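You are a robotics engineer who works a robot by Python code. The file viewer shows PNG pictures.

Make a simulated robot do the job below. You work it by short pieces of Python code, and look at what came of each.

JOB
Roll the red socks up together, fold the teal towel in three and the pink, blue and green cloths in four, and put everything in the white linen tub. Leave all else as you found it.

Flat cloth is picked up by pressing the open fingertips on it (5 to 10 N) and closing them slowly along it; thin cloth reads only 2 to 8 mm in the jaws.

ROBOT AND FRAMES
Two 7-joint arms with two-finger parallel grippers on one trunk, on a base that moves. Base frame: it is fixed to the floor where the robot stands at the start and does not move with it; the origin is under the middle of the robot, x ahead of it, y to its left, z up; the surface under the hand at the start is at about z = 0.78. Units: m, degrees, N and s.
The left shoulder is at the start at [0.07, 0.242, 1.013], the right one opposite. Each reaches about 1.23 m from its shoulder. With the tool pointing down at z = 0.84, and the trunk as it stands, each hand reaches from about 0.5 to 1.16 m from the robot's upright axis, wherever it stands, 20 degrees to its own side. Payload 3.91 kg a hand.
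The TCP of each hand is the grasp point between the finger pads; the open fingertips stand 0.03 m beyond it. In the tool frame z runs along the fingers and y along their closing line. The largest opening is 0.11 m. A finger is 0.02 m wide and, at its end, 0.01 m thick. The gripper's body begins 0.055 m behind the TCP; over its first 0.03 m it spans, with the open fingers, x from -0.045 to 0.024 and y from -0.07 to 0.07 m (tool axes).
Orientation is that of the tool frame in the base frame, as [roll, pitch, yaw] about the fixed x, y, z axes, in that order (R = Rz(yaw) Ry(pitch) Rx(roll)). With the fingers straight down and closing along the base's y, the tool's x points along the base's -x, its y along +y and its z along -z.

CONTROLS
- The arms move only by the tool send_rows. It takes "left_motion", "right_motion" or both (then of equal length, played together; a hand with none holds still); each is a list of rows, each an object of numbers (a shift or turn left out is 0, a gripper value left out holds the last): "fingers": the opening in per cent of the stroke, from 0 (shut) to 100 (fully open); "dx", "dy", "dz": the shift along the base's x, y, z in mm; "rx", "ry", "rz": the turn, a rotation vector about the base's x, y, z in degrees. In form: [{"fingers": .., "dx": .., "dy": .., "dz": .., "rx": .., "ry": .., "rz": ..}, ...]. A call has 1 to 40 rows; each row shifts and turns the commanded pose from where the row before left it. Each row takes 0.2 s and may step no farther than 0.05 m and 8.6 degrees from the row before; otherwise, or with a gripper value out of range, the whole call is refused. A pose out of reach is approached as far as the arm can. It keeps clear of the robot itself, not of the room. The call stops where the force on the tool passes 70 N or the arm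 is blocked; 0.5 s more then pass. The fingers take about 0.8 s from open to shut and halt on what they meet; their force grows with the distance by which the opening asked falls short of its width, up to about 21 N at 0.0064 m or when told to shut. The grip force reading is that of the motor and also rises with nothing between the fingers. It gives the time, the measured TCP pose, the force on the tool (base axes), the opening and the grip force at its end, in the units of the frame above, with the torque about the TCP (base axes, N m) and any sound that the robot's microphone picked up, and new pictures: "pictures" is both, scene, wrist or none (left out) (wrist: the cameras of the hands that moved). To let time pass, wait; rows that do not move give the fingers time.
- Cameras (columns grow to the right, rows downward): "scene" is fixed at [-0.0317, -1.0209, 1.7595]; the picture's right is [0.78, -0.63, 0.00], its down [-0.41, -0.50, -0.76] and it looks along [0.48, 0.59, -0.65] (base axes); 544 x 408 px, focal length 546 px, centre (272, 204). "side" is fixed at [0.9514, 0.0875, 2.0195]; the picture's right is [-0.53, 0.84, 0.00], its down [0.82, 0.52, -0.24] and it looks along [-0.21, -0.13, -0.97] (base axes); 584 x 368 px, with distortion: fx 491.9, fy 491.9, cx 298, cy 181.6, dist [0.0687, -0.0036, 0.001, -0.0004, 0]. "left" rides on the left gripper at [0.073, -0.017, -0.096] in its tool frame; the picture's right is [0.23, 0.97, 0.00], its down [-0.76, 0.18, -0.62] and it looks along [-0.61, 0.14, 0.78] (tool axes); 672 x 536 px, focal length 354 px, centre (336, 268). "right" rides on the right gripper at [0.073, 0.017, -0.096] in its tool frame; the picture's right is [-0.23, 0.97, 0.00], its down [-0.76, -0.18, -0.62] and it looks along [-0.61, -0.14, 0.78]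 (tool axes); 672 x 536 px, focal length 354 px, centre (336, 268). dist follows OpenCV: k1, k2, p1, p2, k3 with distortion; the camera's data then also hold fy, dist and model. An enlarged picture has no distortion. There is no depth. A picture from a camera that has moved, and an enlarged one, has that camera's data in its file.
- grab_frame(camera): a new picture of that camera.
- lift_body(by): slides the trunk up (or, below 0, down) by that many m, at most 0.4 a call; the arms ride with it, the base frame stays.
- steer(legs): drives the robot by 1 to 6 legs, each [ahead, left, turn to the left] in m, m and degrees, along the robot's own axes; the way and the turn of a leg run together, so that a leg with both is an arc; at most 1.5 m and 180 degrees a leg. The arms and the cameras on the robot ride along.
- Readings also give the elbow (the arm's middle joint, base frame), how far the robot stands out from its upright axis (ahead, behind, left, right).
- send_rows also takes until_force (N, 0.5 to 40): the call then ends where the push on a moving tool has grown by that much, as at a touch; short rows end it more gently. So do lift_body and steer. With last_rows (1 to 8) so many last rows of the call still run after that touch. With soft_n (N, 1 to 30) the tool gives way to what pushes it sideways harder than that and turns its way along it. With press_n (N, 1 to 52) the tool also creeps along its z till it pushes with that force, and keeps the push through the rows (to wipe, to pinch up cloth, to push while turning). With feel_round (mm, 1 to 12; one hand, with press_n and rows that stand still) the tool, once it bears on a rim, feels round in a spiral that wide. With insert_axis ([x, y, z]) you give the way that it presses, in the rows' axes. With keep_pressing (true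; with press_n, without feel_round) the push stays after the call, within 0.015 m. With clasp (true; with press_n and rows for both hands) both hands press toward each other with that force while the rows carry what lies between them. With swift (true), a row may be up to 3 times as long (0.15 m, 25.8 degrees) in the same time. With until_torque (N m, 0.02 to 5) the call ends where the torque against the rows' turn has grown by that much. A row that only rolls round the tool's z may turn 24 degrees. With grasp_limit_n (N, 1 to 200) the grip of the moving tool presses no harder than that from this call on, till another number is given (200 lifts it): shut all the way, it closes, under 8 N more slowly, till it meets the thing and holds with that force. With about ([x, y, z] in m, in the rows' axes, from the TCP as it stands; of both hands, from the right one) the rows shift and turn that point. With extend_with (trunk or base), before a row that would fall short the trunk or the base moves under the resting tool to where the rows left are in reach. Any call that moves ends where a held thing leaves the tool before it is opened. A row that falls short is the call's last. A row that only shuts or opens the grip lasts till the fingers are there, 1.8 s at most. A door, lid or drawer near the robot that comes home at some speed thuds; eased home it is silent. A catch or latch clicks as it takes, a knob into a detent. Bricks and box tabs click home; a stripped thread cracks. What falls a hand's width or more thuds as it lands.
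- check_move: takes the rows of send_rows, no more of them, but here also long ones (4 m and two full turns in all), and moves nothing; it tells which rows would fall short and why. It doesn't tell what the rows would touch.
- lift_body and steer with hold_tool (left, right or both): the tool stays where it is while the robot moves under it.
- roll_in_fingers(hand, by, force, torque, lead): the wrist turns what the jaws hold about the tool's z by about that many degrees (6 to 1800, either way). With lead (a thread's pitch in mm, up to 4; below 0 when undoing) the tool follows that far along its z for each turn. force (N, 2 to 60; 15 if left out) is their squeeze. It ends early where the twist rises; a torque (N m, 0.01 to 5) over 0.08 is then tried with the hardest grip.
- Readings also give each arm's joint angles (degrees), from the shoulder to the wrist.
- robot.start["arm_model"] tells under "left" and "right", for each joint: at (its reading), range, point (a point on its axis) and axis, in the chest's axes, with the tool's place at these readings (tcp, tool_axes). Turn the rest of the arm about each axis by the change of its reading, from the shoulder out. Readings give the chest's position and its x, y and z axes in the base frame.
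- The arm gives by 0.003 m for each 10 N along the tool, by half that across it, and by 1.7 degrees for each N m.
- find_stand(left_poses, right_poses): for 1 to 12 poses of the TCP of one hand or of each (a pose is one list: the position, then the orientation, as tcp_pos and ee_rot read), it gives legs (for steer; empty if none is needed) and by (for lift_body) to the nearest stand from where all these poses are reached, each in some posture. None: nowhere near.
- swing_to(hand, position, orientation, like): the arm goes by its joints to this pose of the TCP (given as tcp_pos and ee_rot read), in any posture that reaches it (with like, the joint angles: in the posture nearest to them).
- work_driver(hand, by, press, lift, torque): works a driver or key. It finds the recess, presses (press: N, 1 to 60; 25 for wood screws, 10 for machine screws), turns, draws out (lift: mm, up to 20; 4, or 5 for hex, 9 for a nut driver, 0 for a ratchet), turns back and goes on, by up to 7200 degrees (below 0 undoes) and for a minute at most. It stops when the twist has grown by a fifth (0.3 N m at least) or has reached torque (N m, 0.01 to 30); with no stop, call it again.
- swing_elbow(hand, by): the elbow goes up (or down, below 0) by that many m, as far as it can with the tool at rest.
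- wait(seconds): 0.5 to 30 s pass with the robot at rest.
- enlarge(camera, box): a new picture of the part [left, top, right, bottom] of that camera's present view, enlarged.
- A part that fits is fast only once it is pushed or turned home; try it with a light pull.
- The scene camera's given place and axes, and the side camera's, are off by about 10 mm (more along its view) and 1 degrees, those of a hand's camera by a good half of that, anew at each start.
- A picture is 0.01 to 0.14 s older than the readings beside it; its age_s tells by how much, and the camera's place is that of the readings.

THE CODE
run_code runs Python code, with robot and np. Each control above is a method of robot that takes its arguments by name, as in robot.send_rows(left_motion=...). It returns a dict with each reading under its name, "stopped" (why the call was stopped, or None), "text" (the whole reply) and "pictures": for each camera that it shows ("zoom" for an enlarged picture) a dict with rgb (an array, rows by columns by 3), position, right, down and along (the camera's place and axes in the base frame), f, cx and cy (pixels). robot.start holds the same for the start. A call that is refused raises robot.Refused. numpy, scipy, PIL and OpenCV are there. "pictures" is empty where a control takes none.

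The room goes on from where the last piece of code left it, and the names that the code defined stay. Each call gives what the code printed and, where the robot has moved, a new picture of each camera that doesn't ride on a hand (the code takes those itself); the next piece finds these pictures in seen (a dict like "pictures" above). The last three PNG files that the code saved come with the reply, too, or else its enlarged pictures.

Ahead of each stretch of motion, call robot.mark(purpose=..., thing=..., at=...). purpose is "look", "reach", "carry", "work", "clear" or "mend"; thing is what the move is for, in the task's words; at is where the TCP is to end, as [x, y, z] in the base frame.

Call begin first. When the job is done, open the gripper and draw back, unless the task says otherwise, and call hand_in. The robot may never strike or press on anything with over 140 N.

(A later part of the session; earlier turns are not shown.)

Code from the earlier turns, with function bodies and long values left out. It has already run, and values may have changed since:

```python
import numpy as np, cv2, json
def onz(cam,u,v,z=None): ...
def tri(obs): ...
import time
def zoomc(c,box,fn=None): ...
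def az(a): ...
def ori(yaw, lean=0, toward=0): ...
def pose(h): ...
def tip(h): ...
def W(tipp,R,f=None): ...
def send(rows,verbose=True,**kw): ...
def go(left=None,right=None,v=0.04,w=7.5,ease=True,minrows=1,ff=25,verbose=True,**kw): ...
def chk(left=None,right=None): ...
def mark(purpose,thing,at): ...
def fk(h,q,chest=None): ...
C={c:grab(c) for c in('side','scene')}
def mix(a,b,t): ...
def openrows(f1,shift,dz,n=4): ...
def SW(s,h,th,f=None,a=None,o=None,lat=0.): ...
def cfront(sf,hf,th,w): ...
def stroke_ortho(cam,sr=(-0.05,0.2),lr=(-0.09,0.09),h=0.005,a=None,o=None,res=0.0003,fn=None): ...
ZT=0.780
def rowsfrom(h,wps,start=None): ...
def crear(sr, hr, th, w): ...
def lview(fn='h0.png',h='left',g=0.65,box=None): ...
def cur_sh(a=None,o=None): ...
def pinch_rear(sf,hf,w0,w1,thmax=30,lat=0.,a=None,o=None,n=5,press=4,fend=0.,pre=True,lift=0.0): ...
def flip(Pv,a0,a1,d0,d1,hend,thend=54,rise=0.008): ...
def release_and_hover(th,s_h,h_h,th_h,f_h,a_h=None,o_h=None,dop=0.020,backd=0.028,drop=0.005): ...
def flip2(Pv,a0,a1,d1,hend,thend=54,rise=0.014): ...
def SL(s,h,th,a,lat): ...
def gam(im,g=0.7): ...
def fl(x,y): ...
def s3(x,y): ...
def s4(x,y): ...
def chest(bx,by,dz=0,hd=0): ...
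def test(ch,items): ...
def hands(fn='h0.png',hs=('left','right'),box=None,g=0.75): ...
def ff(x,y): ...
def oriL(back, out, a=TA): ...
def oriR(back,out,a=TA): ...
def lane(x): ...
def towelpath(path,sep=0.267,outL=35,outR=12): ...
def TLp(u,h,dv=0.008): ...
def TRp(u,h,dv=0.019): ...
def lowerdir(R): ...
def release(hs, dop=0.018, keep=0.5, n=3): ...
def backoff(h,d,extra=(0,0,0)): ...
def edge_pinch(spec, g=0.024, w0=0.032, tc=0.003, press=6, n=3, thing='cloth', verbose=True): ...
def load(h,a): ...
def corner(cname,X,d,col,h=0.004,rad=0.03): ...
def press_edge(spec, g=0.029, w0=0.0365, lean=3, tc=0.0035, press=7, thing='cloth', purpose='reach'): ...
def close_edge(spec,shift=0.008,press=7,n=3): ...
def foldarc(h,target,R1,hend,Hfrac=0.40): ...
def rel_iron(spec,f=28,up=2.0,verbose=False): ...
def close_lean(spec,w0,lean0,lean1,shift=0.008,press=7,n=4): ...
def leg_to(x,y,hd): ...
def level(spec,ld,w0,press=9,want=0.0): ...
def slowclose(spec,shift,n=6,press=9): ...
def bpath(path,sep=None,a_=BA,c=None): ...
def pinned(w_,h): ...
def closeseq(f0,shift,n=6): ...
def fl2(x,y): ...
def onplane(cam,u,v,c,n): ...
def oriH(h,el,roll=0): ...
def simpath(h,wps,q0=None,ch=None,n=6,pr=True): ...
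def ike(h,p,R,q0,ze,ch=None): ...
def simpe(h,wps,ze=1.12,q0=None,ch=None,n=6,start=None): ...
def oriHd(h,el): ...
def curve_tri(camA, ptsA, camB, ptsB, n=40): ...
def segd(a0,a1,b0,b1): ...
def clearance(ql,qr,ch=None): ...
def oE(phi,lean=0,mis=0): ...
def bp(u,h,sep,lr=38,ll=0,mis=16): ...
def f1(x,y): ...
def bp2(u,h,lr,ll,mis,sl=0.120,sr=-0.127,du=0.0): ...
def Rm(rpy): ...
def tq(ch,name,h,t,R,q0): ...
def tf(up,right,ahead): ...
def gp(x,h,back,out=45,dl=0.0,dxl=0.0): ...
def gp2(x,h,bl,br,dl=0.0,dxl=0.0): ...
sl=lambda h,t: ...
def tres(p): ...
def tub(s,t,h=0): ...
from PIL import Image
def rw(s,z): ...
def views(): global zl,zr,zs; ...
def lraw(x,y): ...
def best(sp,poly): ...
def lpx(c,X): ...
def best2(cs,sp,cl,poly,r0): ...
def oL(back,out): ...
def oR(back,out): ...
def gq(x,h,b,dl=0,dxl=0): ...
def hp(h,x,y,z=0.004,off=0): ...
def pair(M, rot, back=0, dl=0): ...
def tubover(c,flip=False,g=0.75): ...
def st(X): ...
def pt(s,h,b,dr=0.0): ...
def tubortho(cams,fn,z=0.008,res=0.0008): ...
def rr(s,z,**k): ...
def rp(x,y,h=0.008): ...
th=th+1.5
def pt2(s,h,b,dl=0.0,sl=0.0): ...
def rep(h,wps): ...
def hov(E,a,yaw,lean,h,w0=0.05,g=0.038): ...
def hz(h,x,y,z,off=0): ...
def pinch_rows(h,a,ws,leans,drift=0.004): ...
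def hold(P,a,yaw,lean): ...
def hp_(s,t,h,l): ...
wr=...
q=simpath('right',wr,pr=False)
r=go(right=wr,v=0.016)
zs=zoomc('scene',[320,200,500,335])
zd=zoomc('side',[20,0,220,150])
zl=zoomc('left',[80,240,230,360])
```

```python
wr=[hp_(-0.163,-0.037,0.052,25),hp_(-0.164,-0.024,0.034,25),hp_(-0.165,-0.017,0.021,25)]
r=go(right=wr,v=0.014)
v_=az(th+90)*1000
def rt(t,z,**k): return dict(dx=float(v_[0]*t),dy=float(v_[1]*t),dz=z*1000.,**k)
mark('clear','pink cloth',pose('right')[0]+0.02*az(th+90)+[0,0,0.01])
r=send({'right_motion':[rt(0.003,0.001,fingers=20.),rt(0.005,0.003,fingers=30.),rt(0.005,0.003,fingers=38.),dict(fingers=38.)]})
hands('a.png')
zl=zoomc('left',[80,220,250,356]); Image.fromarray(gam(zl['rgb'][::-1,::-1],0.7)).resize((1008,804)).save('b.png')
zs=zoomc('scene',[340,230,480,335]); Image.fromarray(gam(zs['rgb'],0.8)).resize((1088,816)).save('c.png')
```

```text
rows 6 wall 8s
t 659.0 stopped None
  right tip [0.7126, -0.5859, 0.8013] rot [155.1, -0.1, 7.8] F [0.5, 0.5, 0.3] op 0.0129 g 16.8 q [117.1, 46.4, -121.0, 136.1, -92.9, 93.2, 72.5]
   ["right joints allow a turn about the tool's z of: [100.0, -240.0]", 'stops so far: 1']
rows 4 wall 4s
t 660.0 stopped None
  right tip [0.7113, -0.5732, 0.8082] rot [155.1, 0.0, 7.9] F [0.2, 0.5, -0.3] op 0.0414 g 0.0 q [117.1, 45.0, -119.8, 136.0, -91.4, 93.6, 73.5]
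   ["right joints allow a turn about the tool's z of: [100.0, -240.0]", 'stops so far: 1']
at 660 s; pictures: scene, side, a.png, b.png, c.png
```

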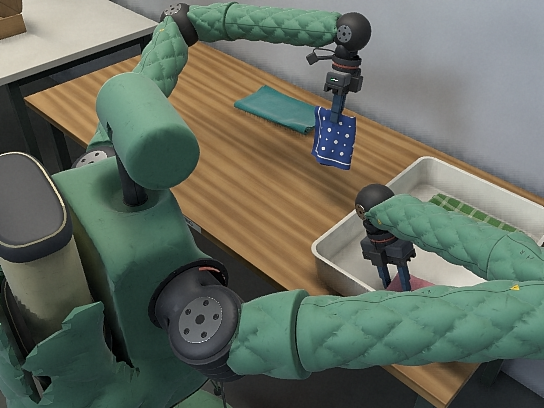

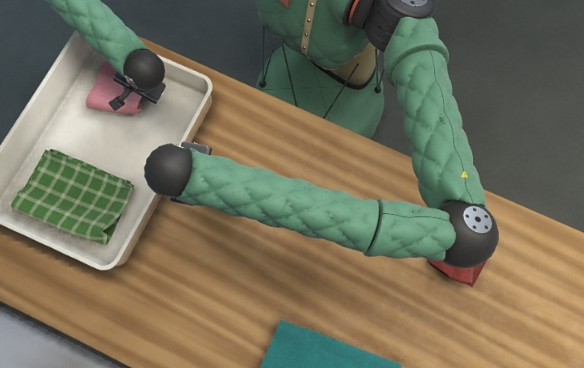

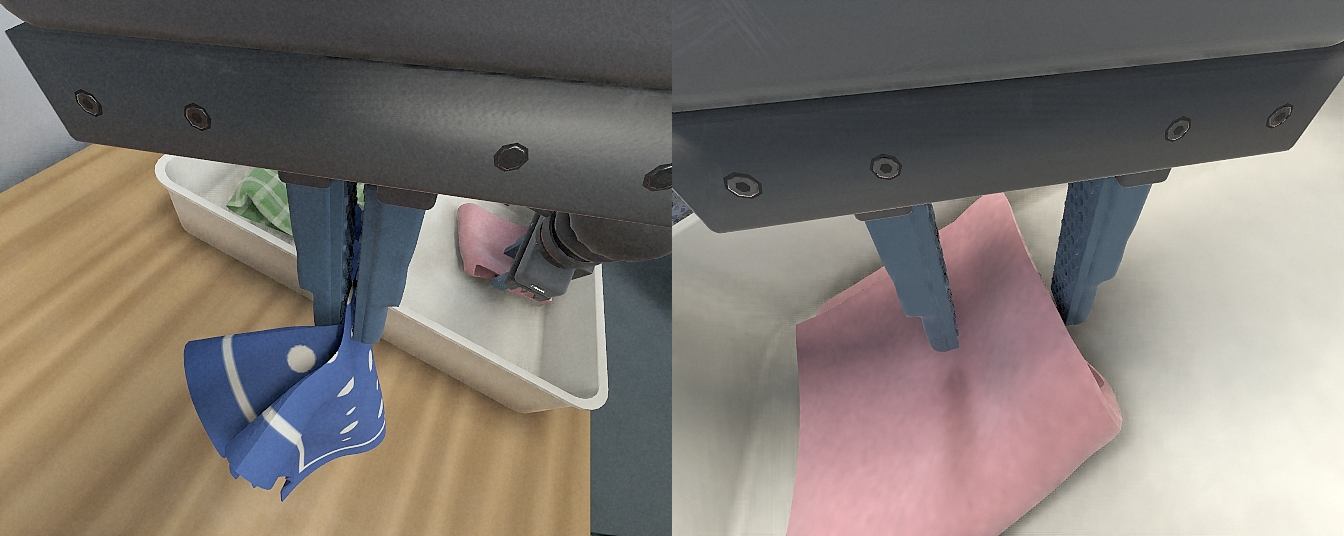

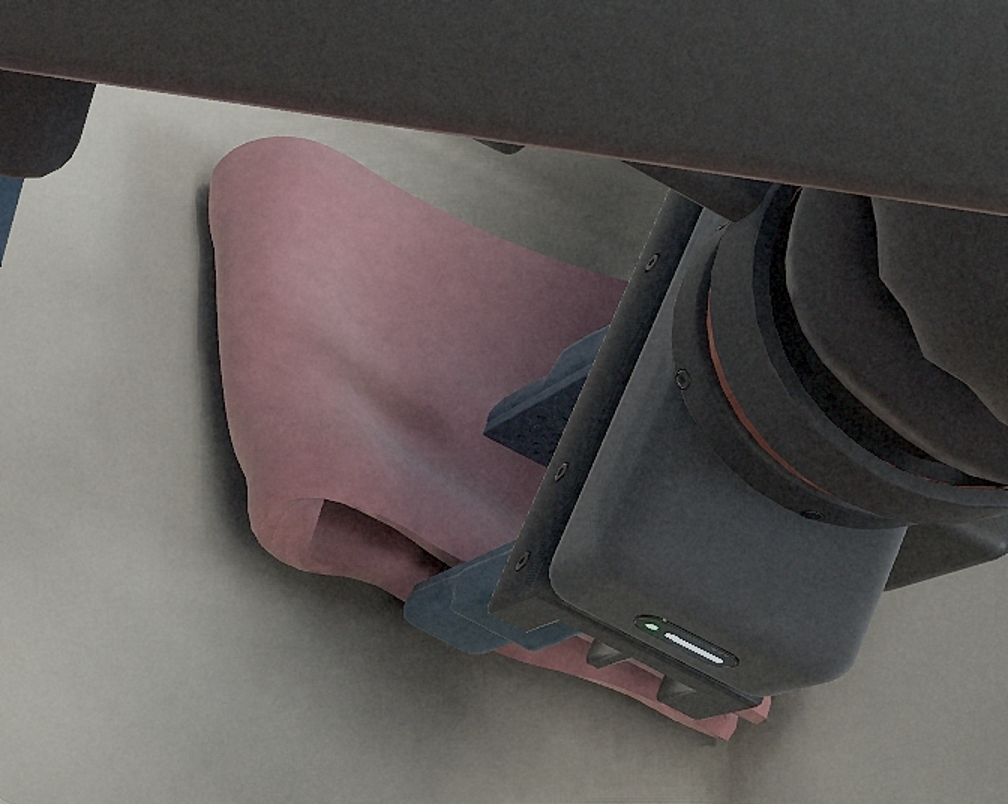

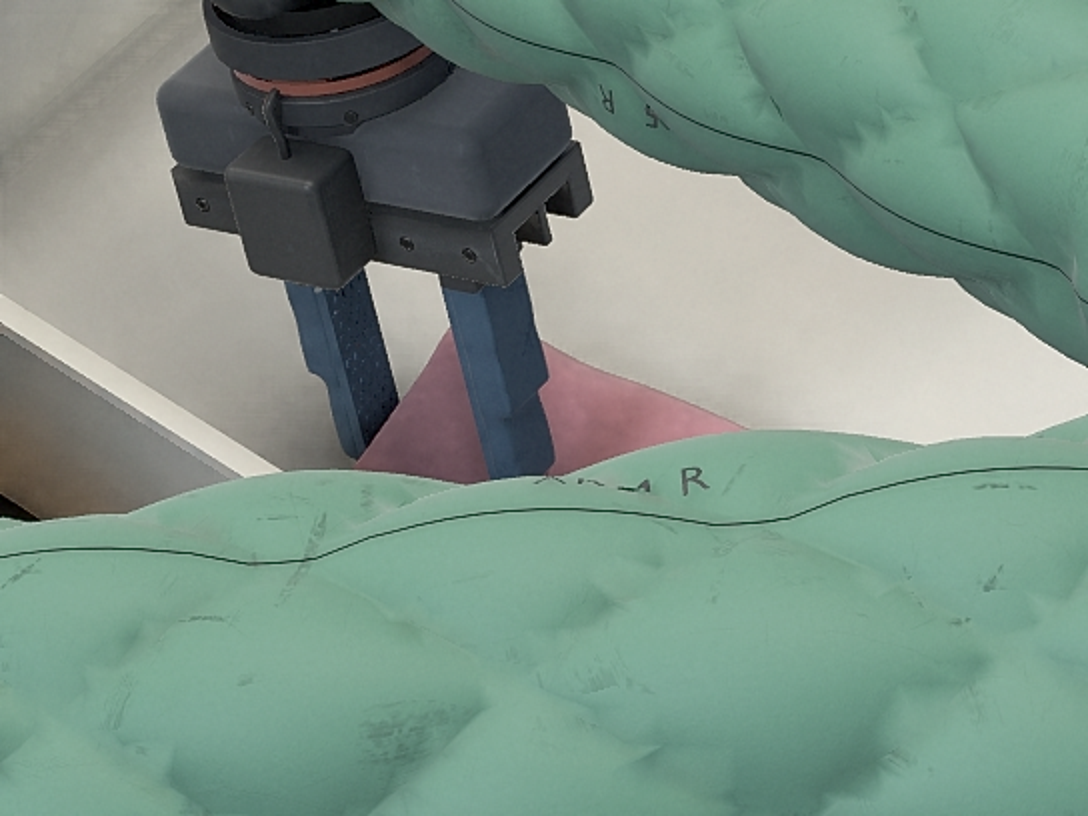

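```python
mark('clear','pink cloth',W(tub(-0.06,-0.13,0.2),ori(180+th))[0])
r=send({'right_motion':[rt(0.005,0.006),rt(0.006,0.016),rt(0.003,0.025)]})
hands('c.png',hs=('right',))
def hb_(s,t,h,l): return hold(tub(s,t,h),th+180,th-90,l)
wr=[W(tub(-0.13,-0.05,0.14),ori(180+th,15,th+90),38),W(tub(-0.08,-0.12,0.19),ori(180+th,5,th+90),38),W(tub(-0.06,-0.14,0.20),ori(180+th),38),W(tub(-0.06,-0.14,0.20),ori(180+th),38)]
wl=[hold((0.80,-0.27,ZT+0.255),-165,-75,15),hb_(-0.17,0.14,0.245,19),hb_(-0.20,0.092,0.21,22),hb_(-0.208,0.088,0.16,24)]
for k in range(1,5):
    ql=simpath('left',wl[:k],pr=False); qr=simpath('right',wr[:k],pr=False)
    print(np.round(ql).astype(int).tolist(),np.round(fk('left',ql)[2][3],2),np.round(qr).astype(int).tolist(),np.round(fk('right',qr)[2][3],2),round(clearance(ql,qr),3))
assert 'every row' in chk(wl,wr)['text']
mark('carry','blue cloth',wl[-1][0])
r=go(left=wl,right=wr,v=0.033)
time.sleep(0.8)
hands('a.png')
zs=zoomc('scene',[300,170,470,300]); Image.fromarray(gam(zs['rgb'],0.8)).resize((1088,816)).save('b.png')
```

```text
rows 3 wall 3s
t 661.4 stopped None
  right tip [0.7098, -0.559, 0.8549] rot [155.1, 0.0, 7.9] F [0.5, 0.2, -0.1] op 0.0414 g 0.2 q [120.8, 43.9, -117.0, 135.7, -85.6, 95.3, 72.8]
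   ["right joints allow a turn about the tool's z of: [100.0, -240.0]", 'stops so far: 1']
[111, 40, -90, 111, 125, -96, 4] [0.71 0.22 1.17] [124, 53, -114, 128, -80, 94, 57] [ 0.5  -0.99  1.19] 0.303
[111, 24, -87, 113, 131, -88, 13] [0.76 0.08 1.2 ] [124, 59, -111, 117, -75, 94, 42] [ 0.46 -1.02  1.17] 0.243
[108, 19, -89, 112, 130, -84, 15] [0.78 0.03 1.18] [123, 60, -110, 112, -72, 93, 37] [ 0.46 -1.02  1.17] 0.239
[105, 18, -91, 113, 128, -81, 15] [0.79 0.02 1.15] [123, 60, -110, 112, -72, 93, 37] [ 0.46 -1.02  1.17] 0.235
check 10 every row is in reach
rows 15 wall 13s
t 666.1 stopped None
  left tip [0.655, -0.4879, 0.9397] rot [-156.2, -0.1, 98.0] F [0.8, 0.9, -0.4] op 0.0033 g 20.6 q [105.8, 18.2, -90.6, 114.5, 127.7, -80.4, 16.4]
  right tip [0.8347, -0.6917, 0.9795] rot [179.9, -0.3, 7.9] F [0.5, 0.3, -0.1] op 0.0414 g 0.0 q [123.8, 60.2, -109.6, 113.3, -71.9, 92.6, 37.9]
   ["left joints allow a turn about the tool's z of: [200.0, -190.0]", "right joints allow a turn about the tool's z of: [140.0, -210.0]", 'stops so far: 1']
at 666 s; pictures: scene, side, c.png, a.png, b.png
```

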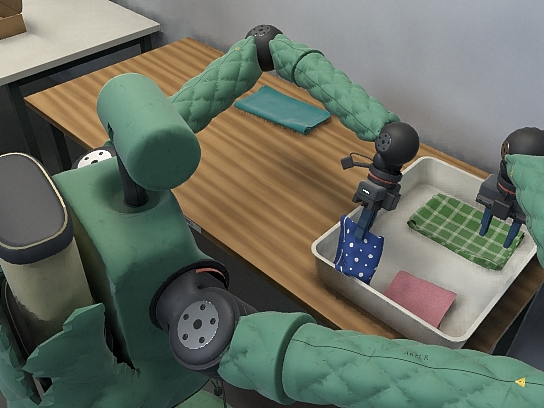

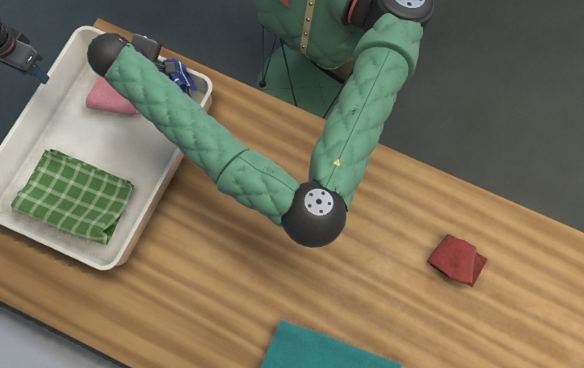

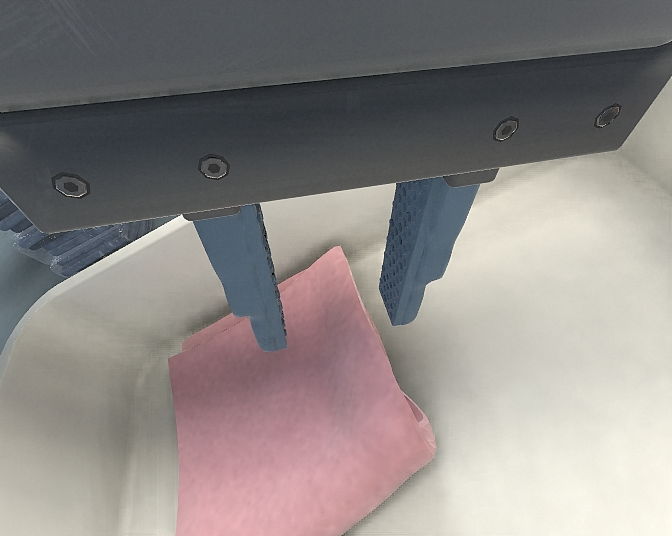

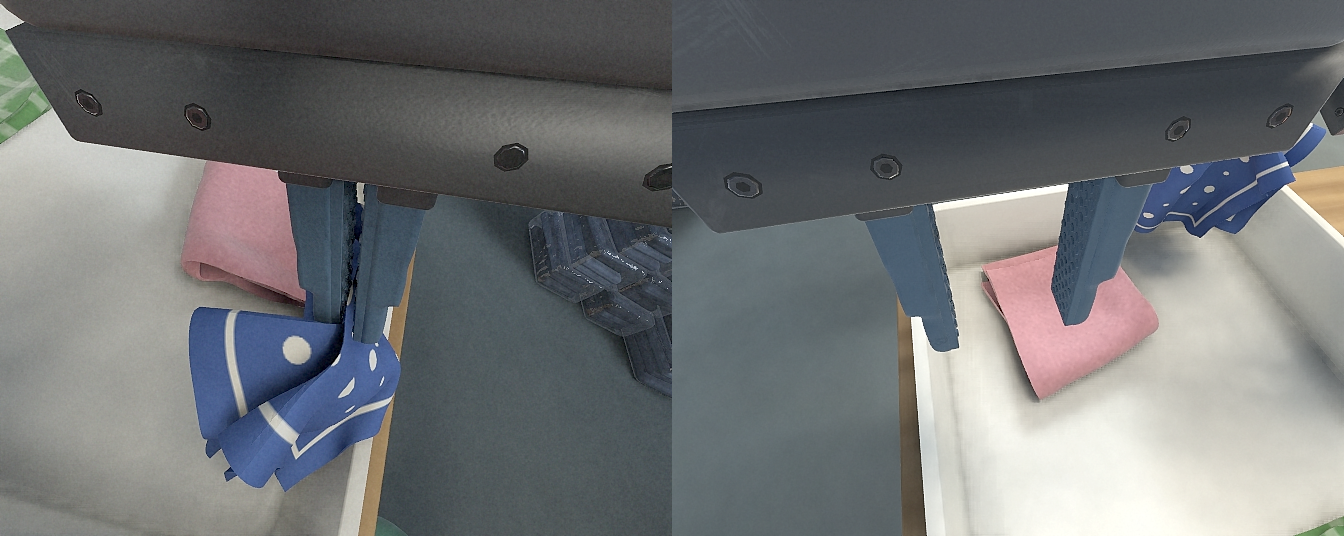

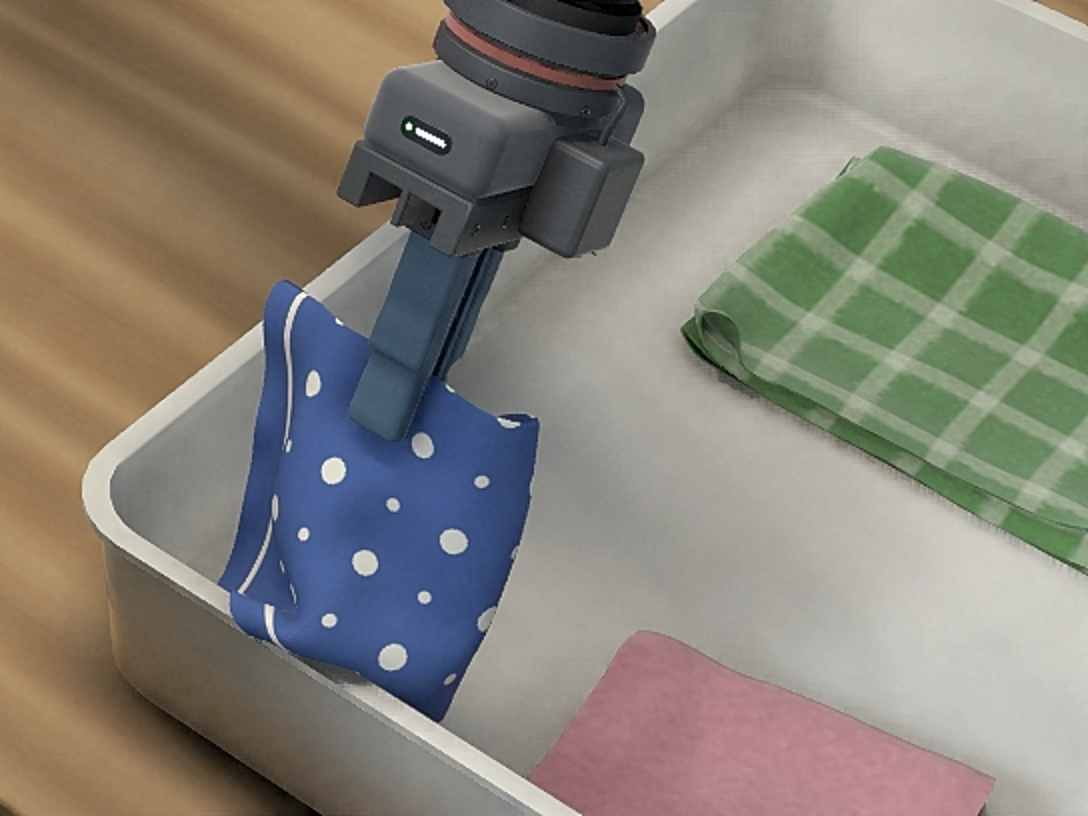

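```python
mark('carry','blue cloth',hb_(-0.125,0.088,0.016,25)[0])
r=go(left=[hb_(-0.187,0.088,0.160,24),hb_(-0.196,0.088,0.140,24)],v=0.012)
zs=zoomc('scene',[300,190,440,295]); Image.fromarray(gam(zs['rgb'],0.8)).resize((1088,816)).save('b.png')
zr=zoomc('right',[20,260,240,436]); zl=zoomc('left',[250,20,510,228])
Image.fromarray(np.hstack([gam(zl['rgb'][::-1,::-1],0.7),gam(zr['rgb'][::-1,::-1],0.7)])).save('a.png')
```

```text
rows 6 wall 8s
t 668.0 stopped None
  left tip [0.668, -0.4856, 0.9202] rot [-155.9, 0.2, 98.1] F [1.3, 0.9, -0.4] op 0.0033 g 21.0 q [104.4, 18.7, -91.7, 113.8, 126.4, -80.1, 14.9]
   ["left joints allow a turn about the tool's z of: [200.0, -190.0]", 'stops so far: 1']
at 668 s; pictures: scene, side, b.png, a.png
```

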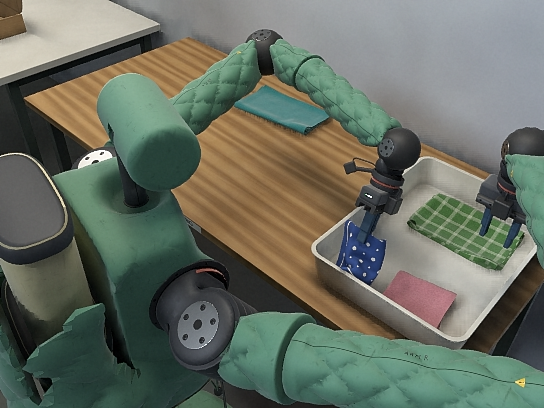

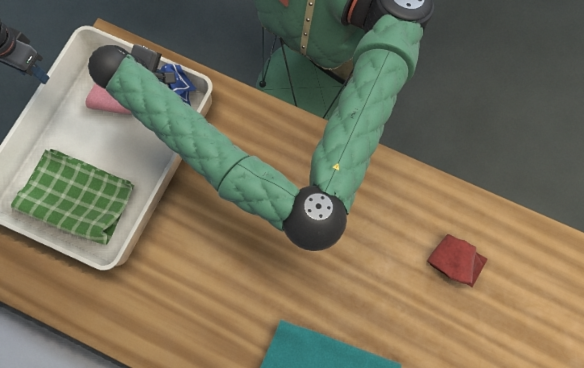

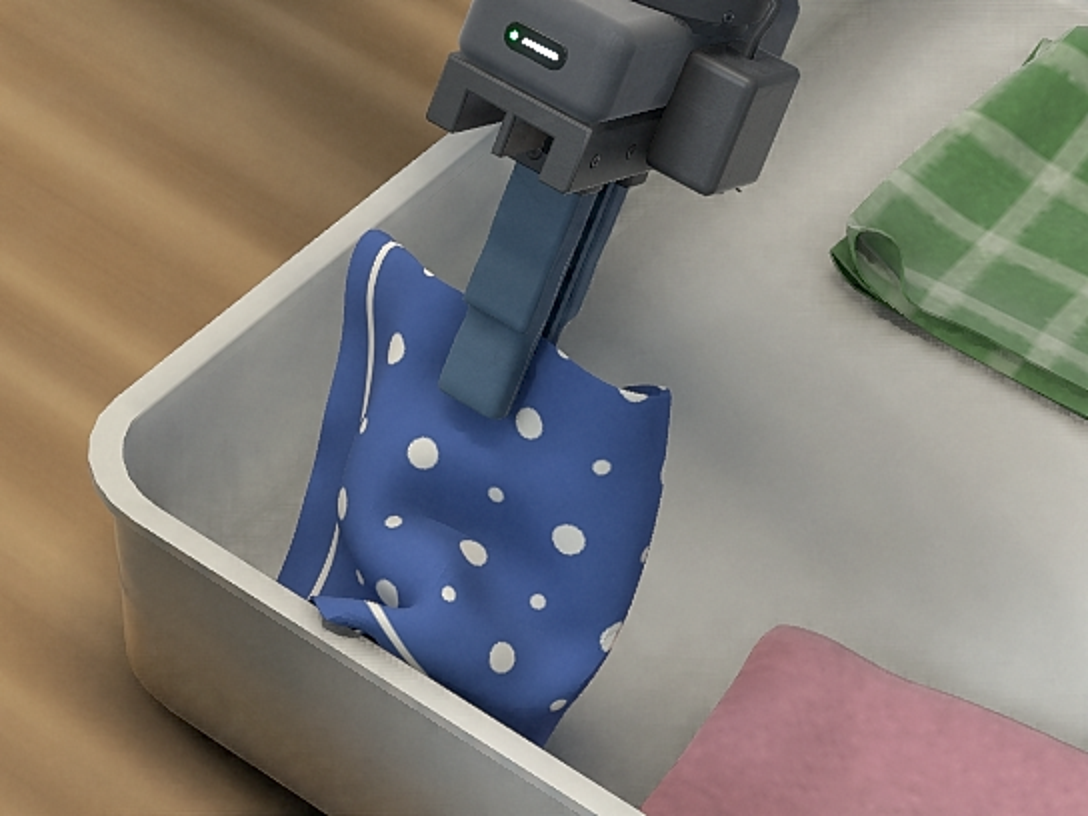

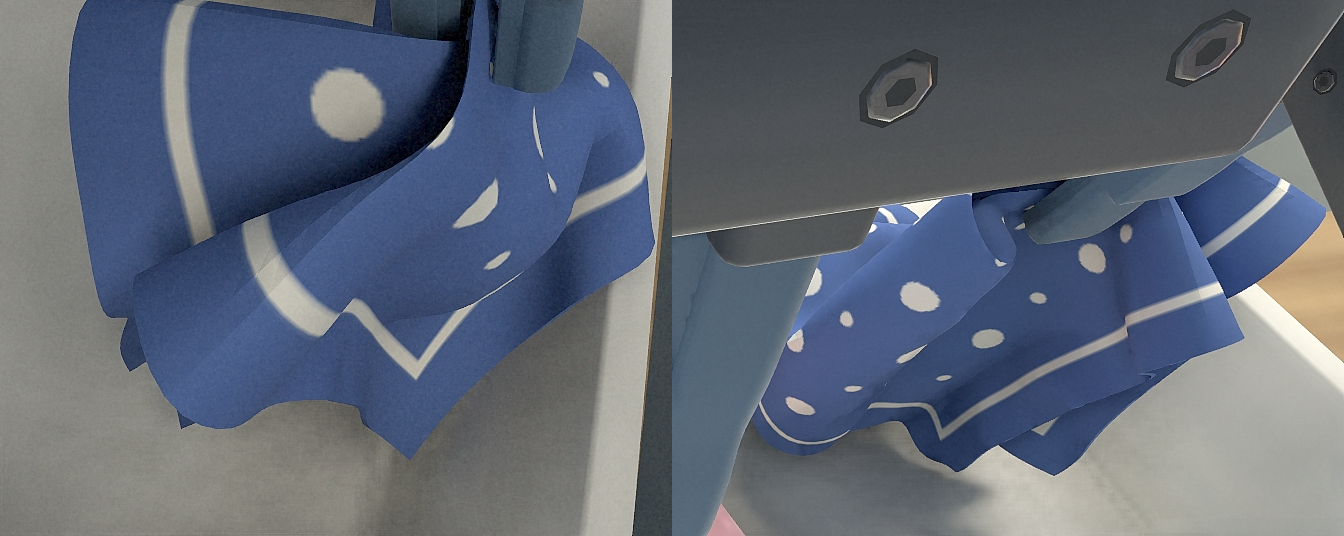

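```python
mark('mend','blue cloth',hb_(-0.19,0.088,0.135,24)[0])
r=go(left=[hb_(-0.172,0.088,0.150,24),hb_(-0.150,0.088,0.148,24),hb_(-0.170,0.088,0.138,24),hb_(-0.194,0.088,0.134,24)],v=0.018)
time.sleep(0.5)
zs=zoomc('scene',[300,190,440,295]); Image.fromarray(gam(zs['rgb'],0.8)).resize((1088,816)).save('b.png')
zr=zoomc('right',[20,260,240,436]); zl=zoomc('left',[250,20,510,228])
Image.fromarray(np.hstack([gam(zl['rgb'][::-1,::-1],0.7),gam(zr['rgb'][::-1,::-1],0.7)])).save('a.png')
```

```text
rows 7 wall 8s
t 670.0 stopped None
  left tip [0.6699, -0.4856, 0.9137] rot [-156.2, -0.3, 98.2] F [1.1, 0.8, -0.6] op 0.0033 g 20.9 q [104.2, 18.5, -92.2, 113.7, 125.8, -80.2, 15.0]
   ["left joints allow a turn about the tool's z of: [200.0, -190.0]", 'stops so far: 1']
at 671 s; pictures: scene, side, b.png, a.png
```

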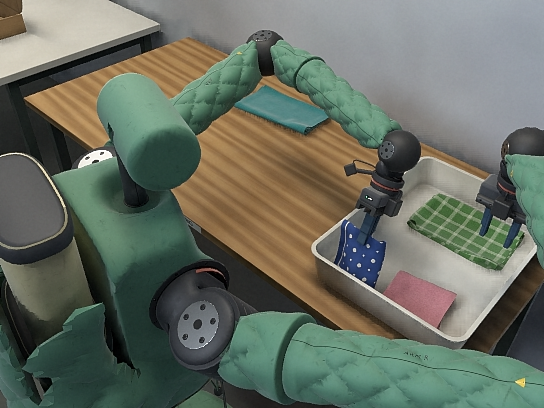

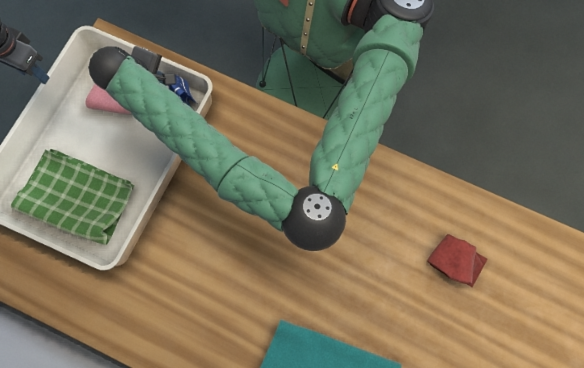

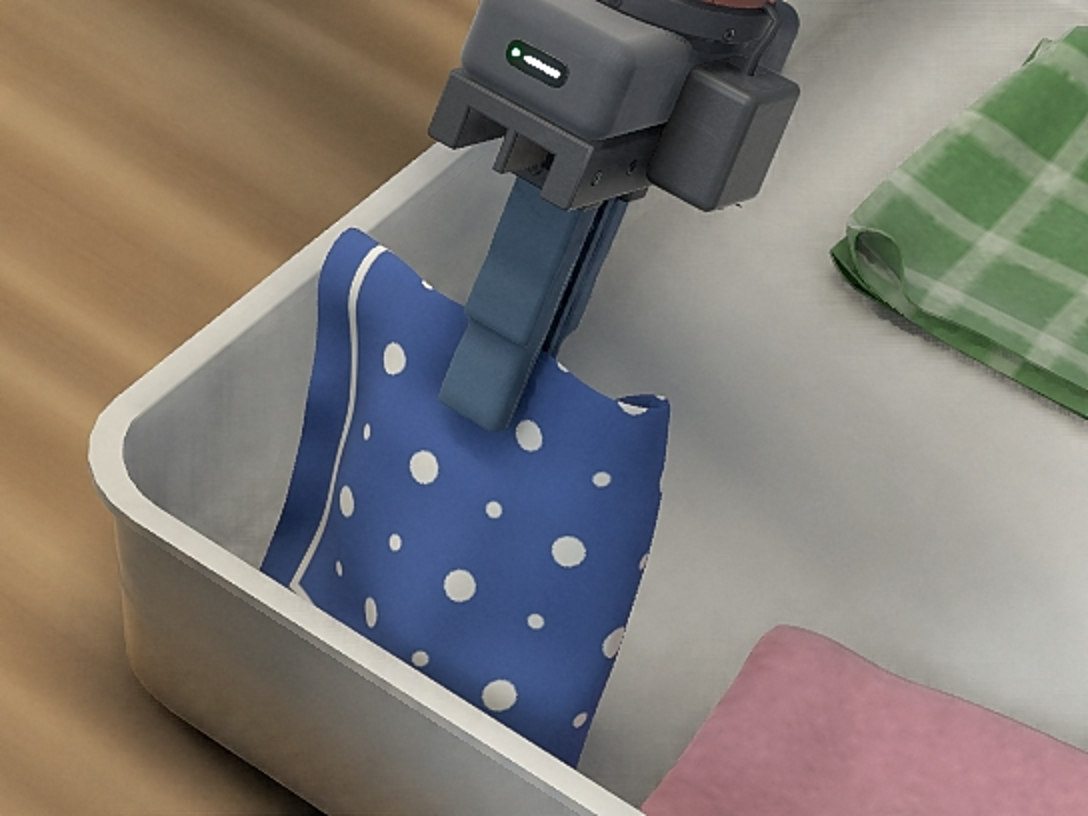

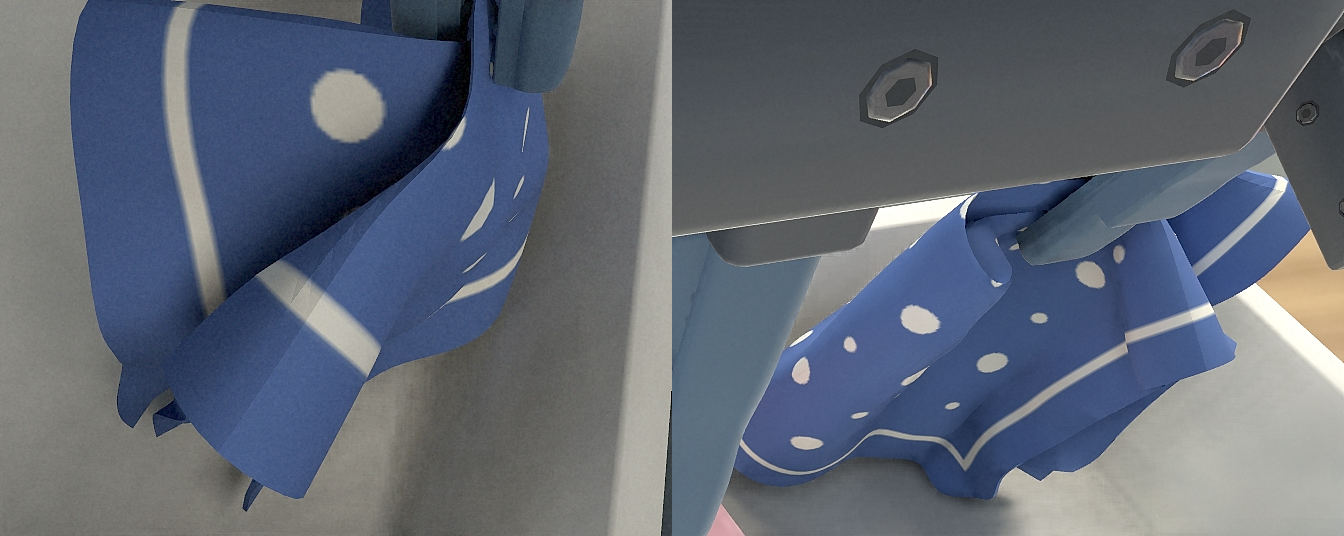

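```python
mark('carry','blue cloth',hb_(-0.11,0.09,0.016,25)[0])
r=go(left=[hb_(-0.178,0.088,0.119,26),hb_(-0.156,0.089,0.101,27),hb_(-0.137,0.09,0.081,26),hb_(-0.124,0.09,0.058,24)],v=0.016)
zs=zoomc('scene',[300,190,440,295]); Image.fromarray(gam(zs['rgb'],0.8)).resize((1088,816)).save('b.png')
zr=zoomc('right',[0,200,260,408]); zl=zoomc('left',[190,0,530,272])
Image.fromarray(np.hstack([gam(zl['rgb'][::-1,::-1],0.7),gam(zr['rgb'][::-1,::-1],0.7)])).save('a.png')
```

```text
rows 9 wall 13s
t 672.9 stopped None
  left tip [0.7387, -0.4737, 0.8383] rot [-155.6, 0.1, 98.2] F [1.1, 0.8, -0.2] op 0.0033 g 21.3 q [98.6, 20.0, -95.9, 108.2, 120.5, -80.6, 7.3]
   ["left joints allow a turn about the tool's z of: [190.0, -200.0]", 'stops so far: 1']
at 673 s; pictures: scene, side, b.png, a.png
```

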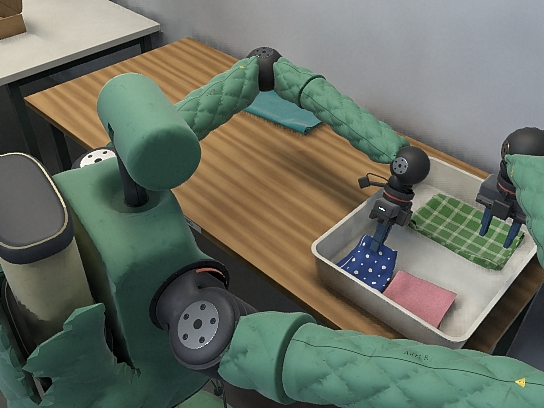

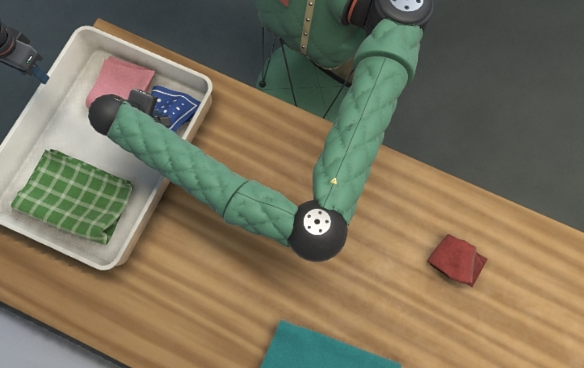

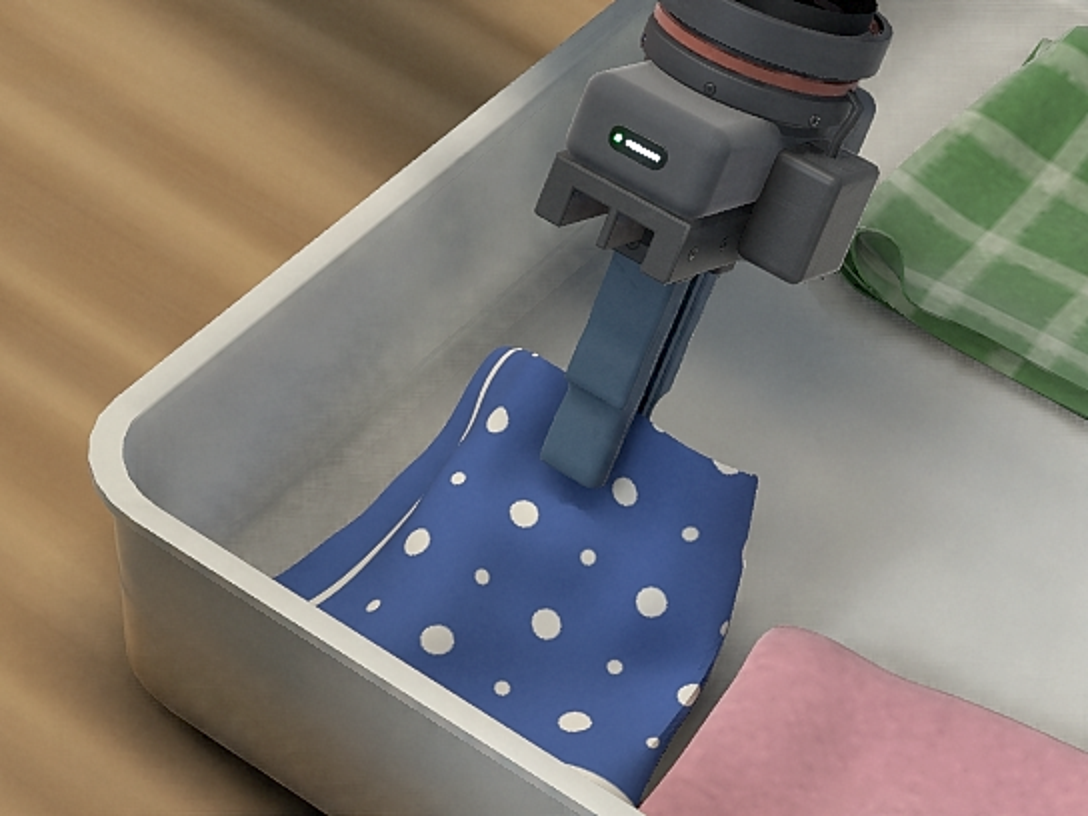

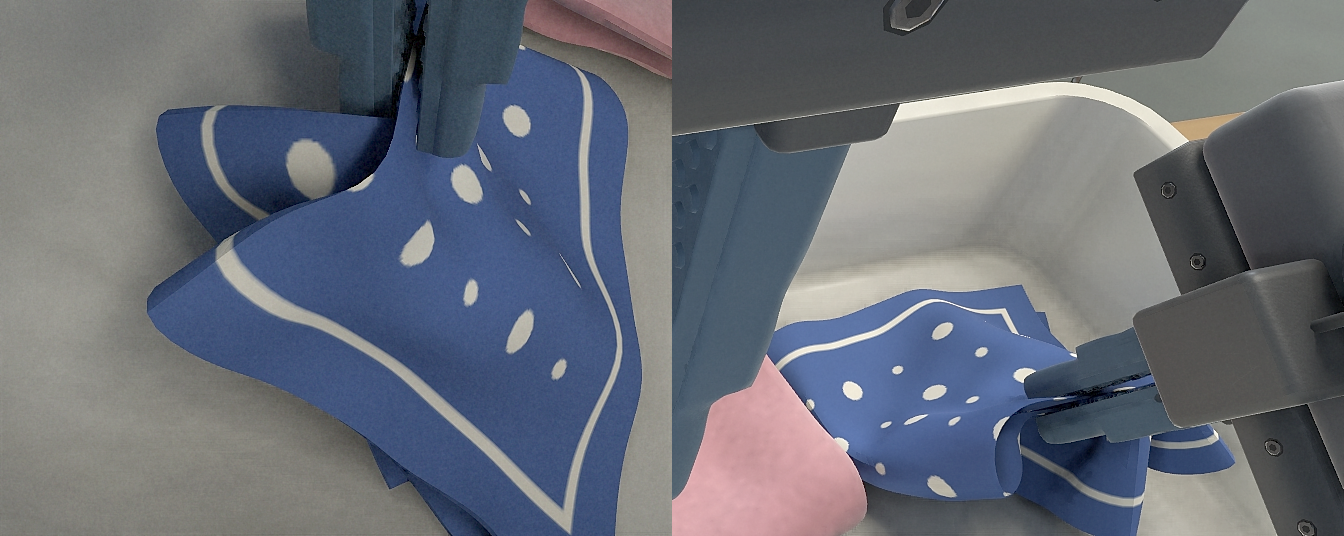

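```python
zr=zoomc('right',[0,130,260,338]); zl=zoomc('left',[190,0,530,272])
Image.fromarray(gam(zr['rgb'][::-1,::-1],0.6)).resize((1344,1072)).save('a.png')
Image.fromarray(gam(zl['rgb'][::-1,::-1],0.6)).resize((1344,1072)).save('b.png')
zd=zoomc('side',[110,60,230,150]); Image.fromarray(gam(zd['rgb'],0.7)).resize((1168,744)).save('c.png')
```

```text
at 673 s; pictures: a.png, b.png, c.png
```

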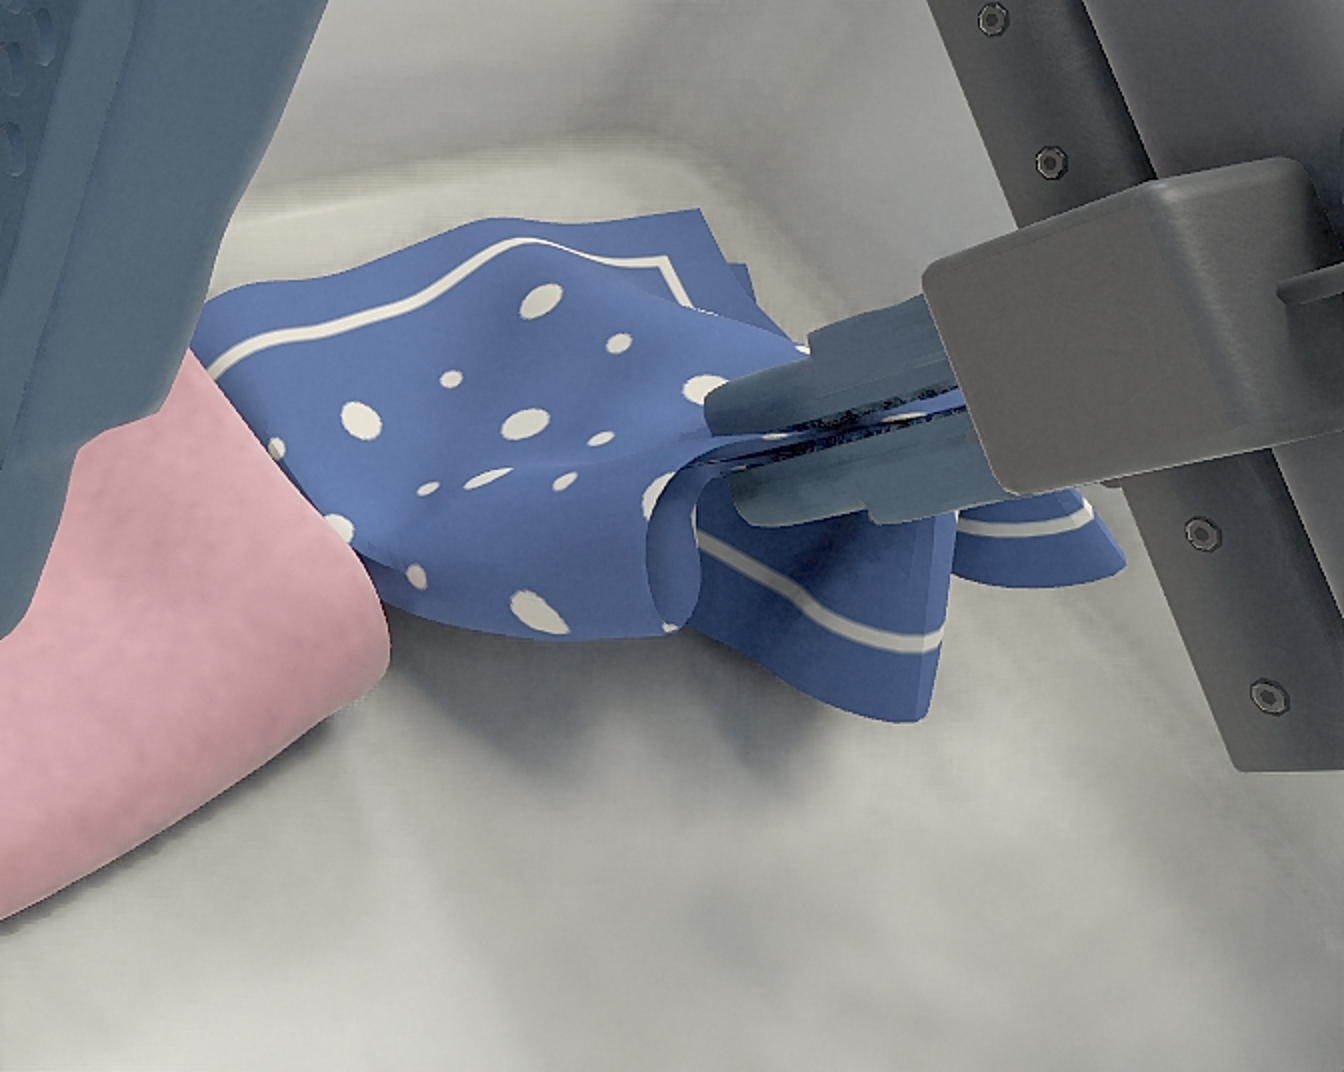

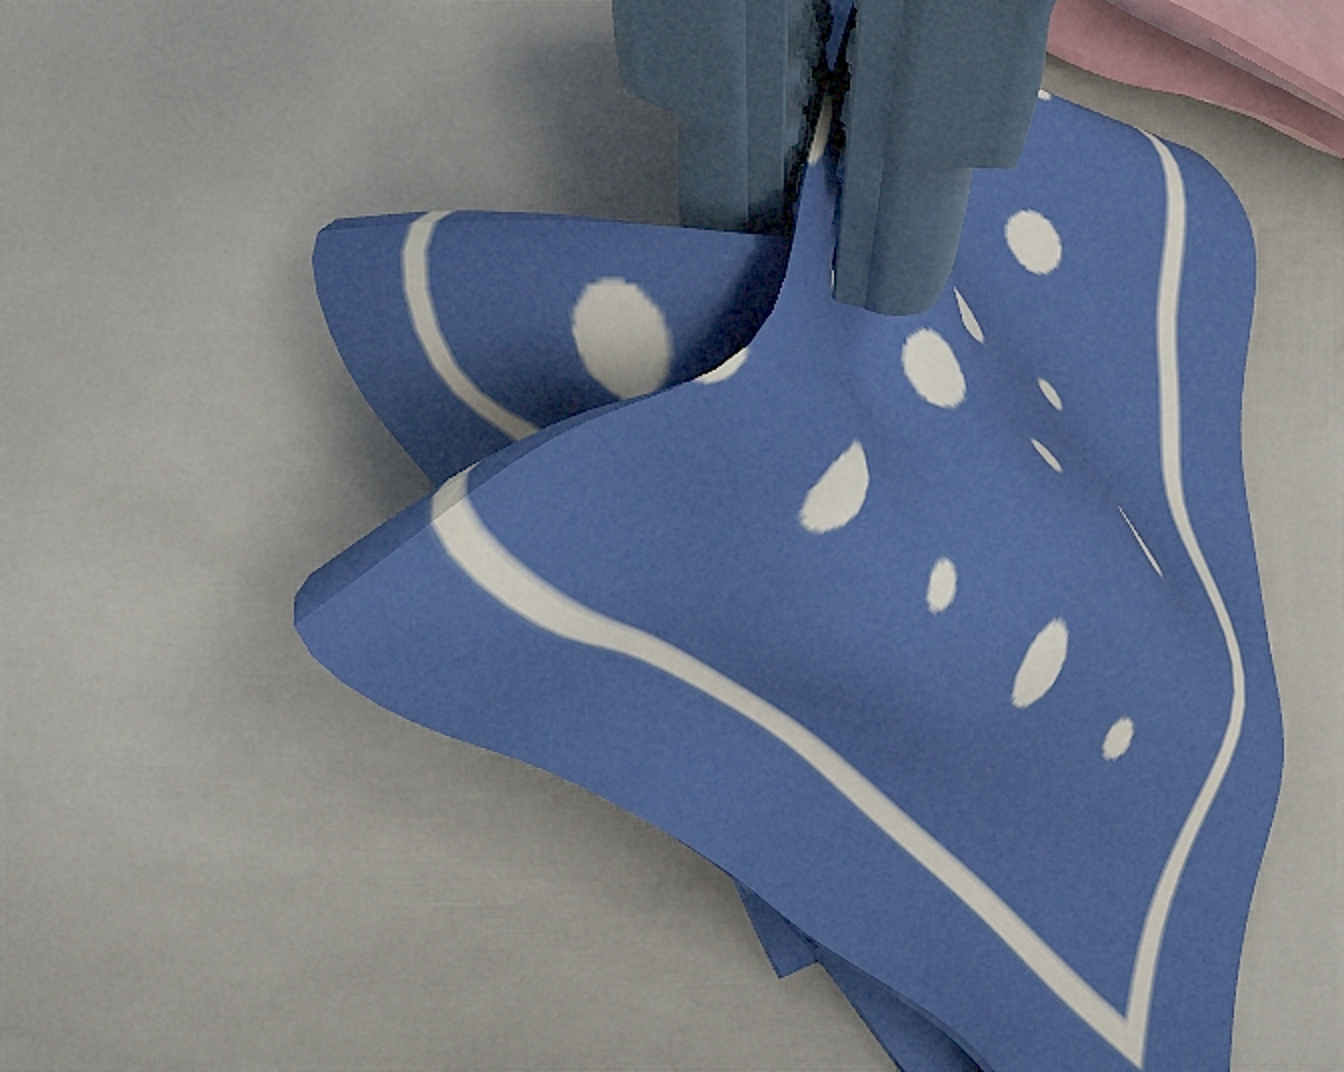

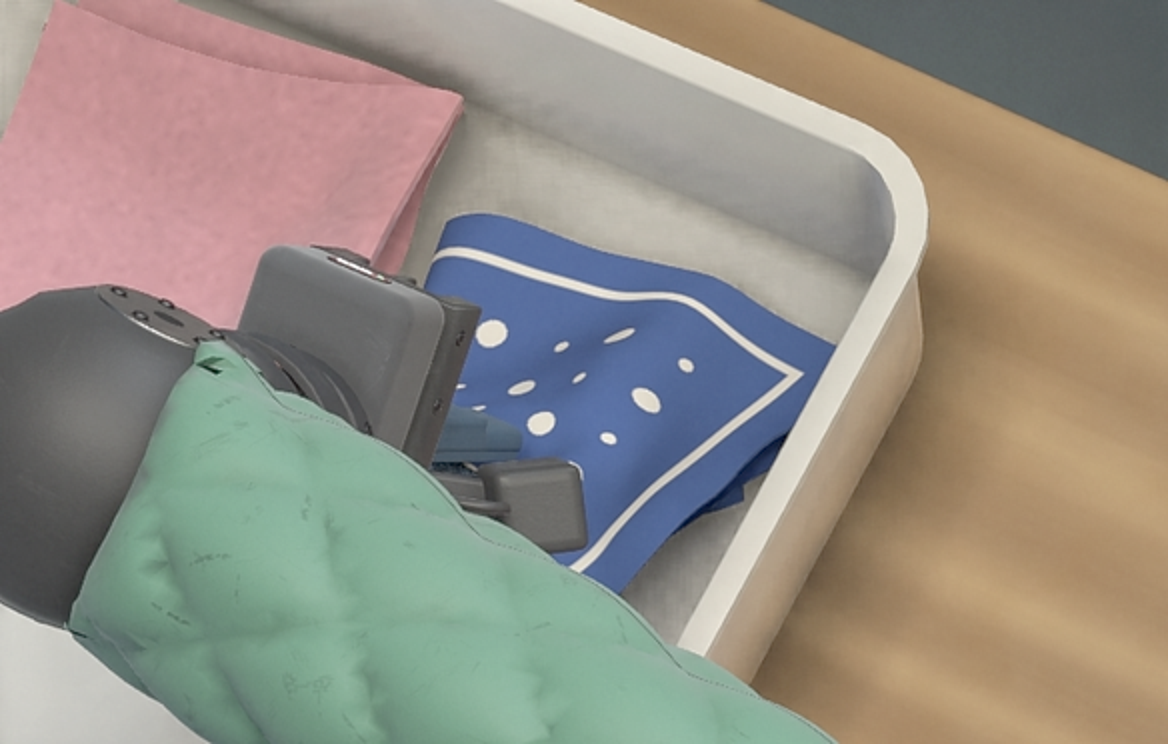

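```python
for n_,a,b in (('lower nose',(318,232),(925,718)),('upper nose',(296,615),(1125,565))):
    X,res=tri([(zl,*fl2(*a)),(zr,*fl2(*b))]); print(n_,st(X),np.round(res[0],1))
print('O',st(tri([(zr,*fl2(680,628)),(zs,755/2,478/2)])[0]))
print('lower hem corner',st(onz(zl,*fl2(780,977),ZT+0.007)),'upper',st(onz(zr,*fl2(700,210),ZT+0.012)),'2nd',st(onz(zr,*fl2(747,265),ZT+0.009)),'spine hem',st(onz(zd,450/2,218/2,ZT+0.015)))
print(st(tip('left')))
```

```text
lower nose [-0.0787  0.1019  0.0308] [6.1 0.8]
upper nose [-0.0911  0.1403  0.0481] [7.5 0.5]
O [-0.0925  0.0505  0.0588]
lower hem corner [-0.1583  0.1501  0.007 ] upper [-0.2079  0.1525  0.012 ] 2nd [-0.1924  0.156   0.009 ] spine hem [-0.2028  0.0247  0.015 ]
[-0.124   0.09    0.0583]
at 673 s; pictures: none, as the robot has not moved
```

```python
mark('carry','blue cloth',hb_(-0.07,0.083,0.02,22)[0])
r=go(left=[hb_(-0.114,0.088,0.040,24),hb_(-0.096,0.086,0.031,24),hb_(-0.078,0.084,0.025,23)],v=0.013)
zr=zoomc('right',[0,100,280,324]); zl=zoomc('left',[150,0,550,320])
Image.fromarray(gam(zr['rgb'][::-1,::-1],0.6)).resize((1008,804)).save('a.png')
Image.fromarray(gam(zl['rgb'][::-1,::-1],0.6)).resize((1008,804)).save('b.png')
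zs=zoomc('scene',[310,195,450,300]); Image.fromarray(gam(zs['rgb'],0.8)).resize((1088,816)).save('c.png')
```

```text
rows 7 wall 10s
t 674.9 stopped None
  left tip [0.7855, -0.4731, 0.8047] rot [-157.1, 0.1, 97.8] F [1.0, 1.1, -0.4] op 0.0033 g 21.5 q [96.9, 19.5, -97.8, 103.2, 117.6, -81.2, 2.4]
   ["left joints allow a turn about the tool's z of: [180.0, -200.0]", 'stops so far: 1']
at 675 s; pictures: scene, side, a.png, b.png, c.png
```

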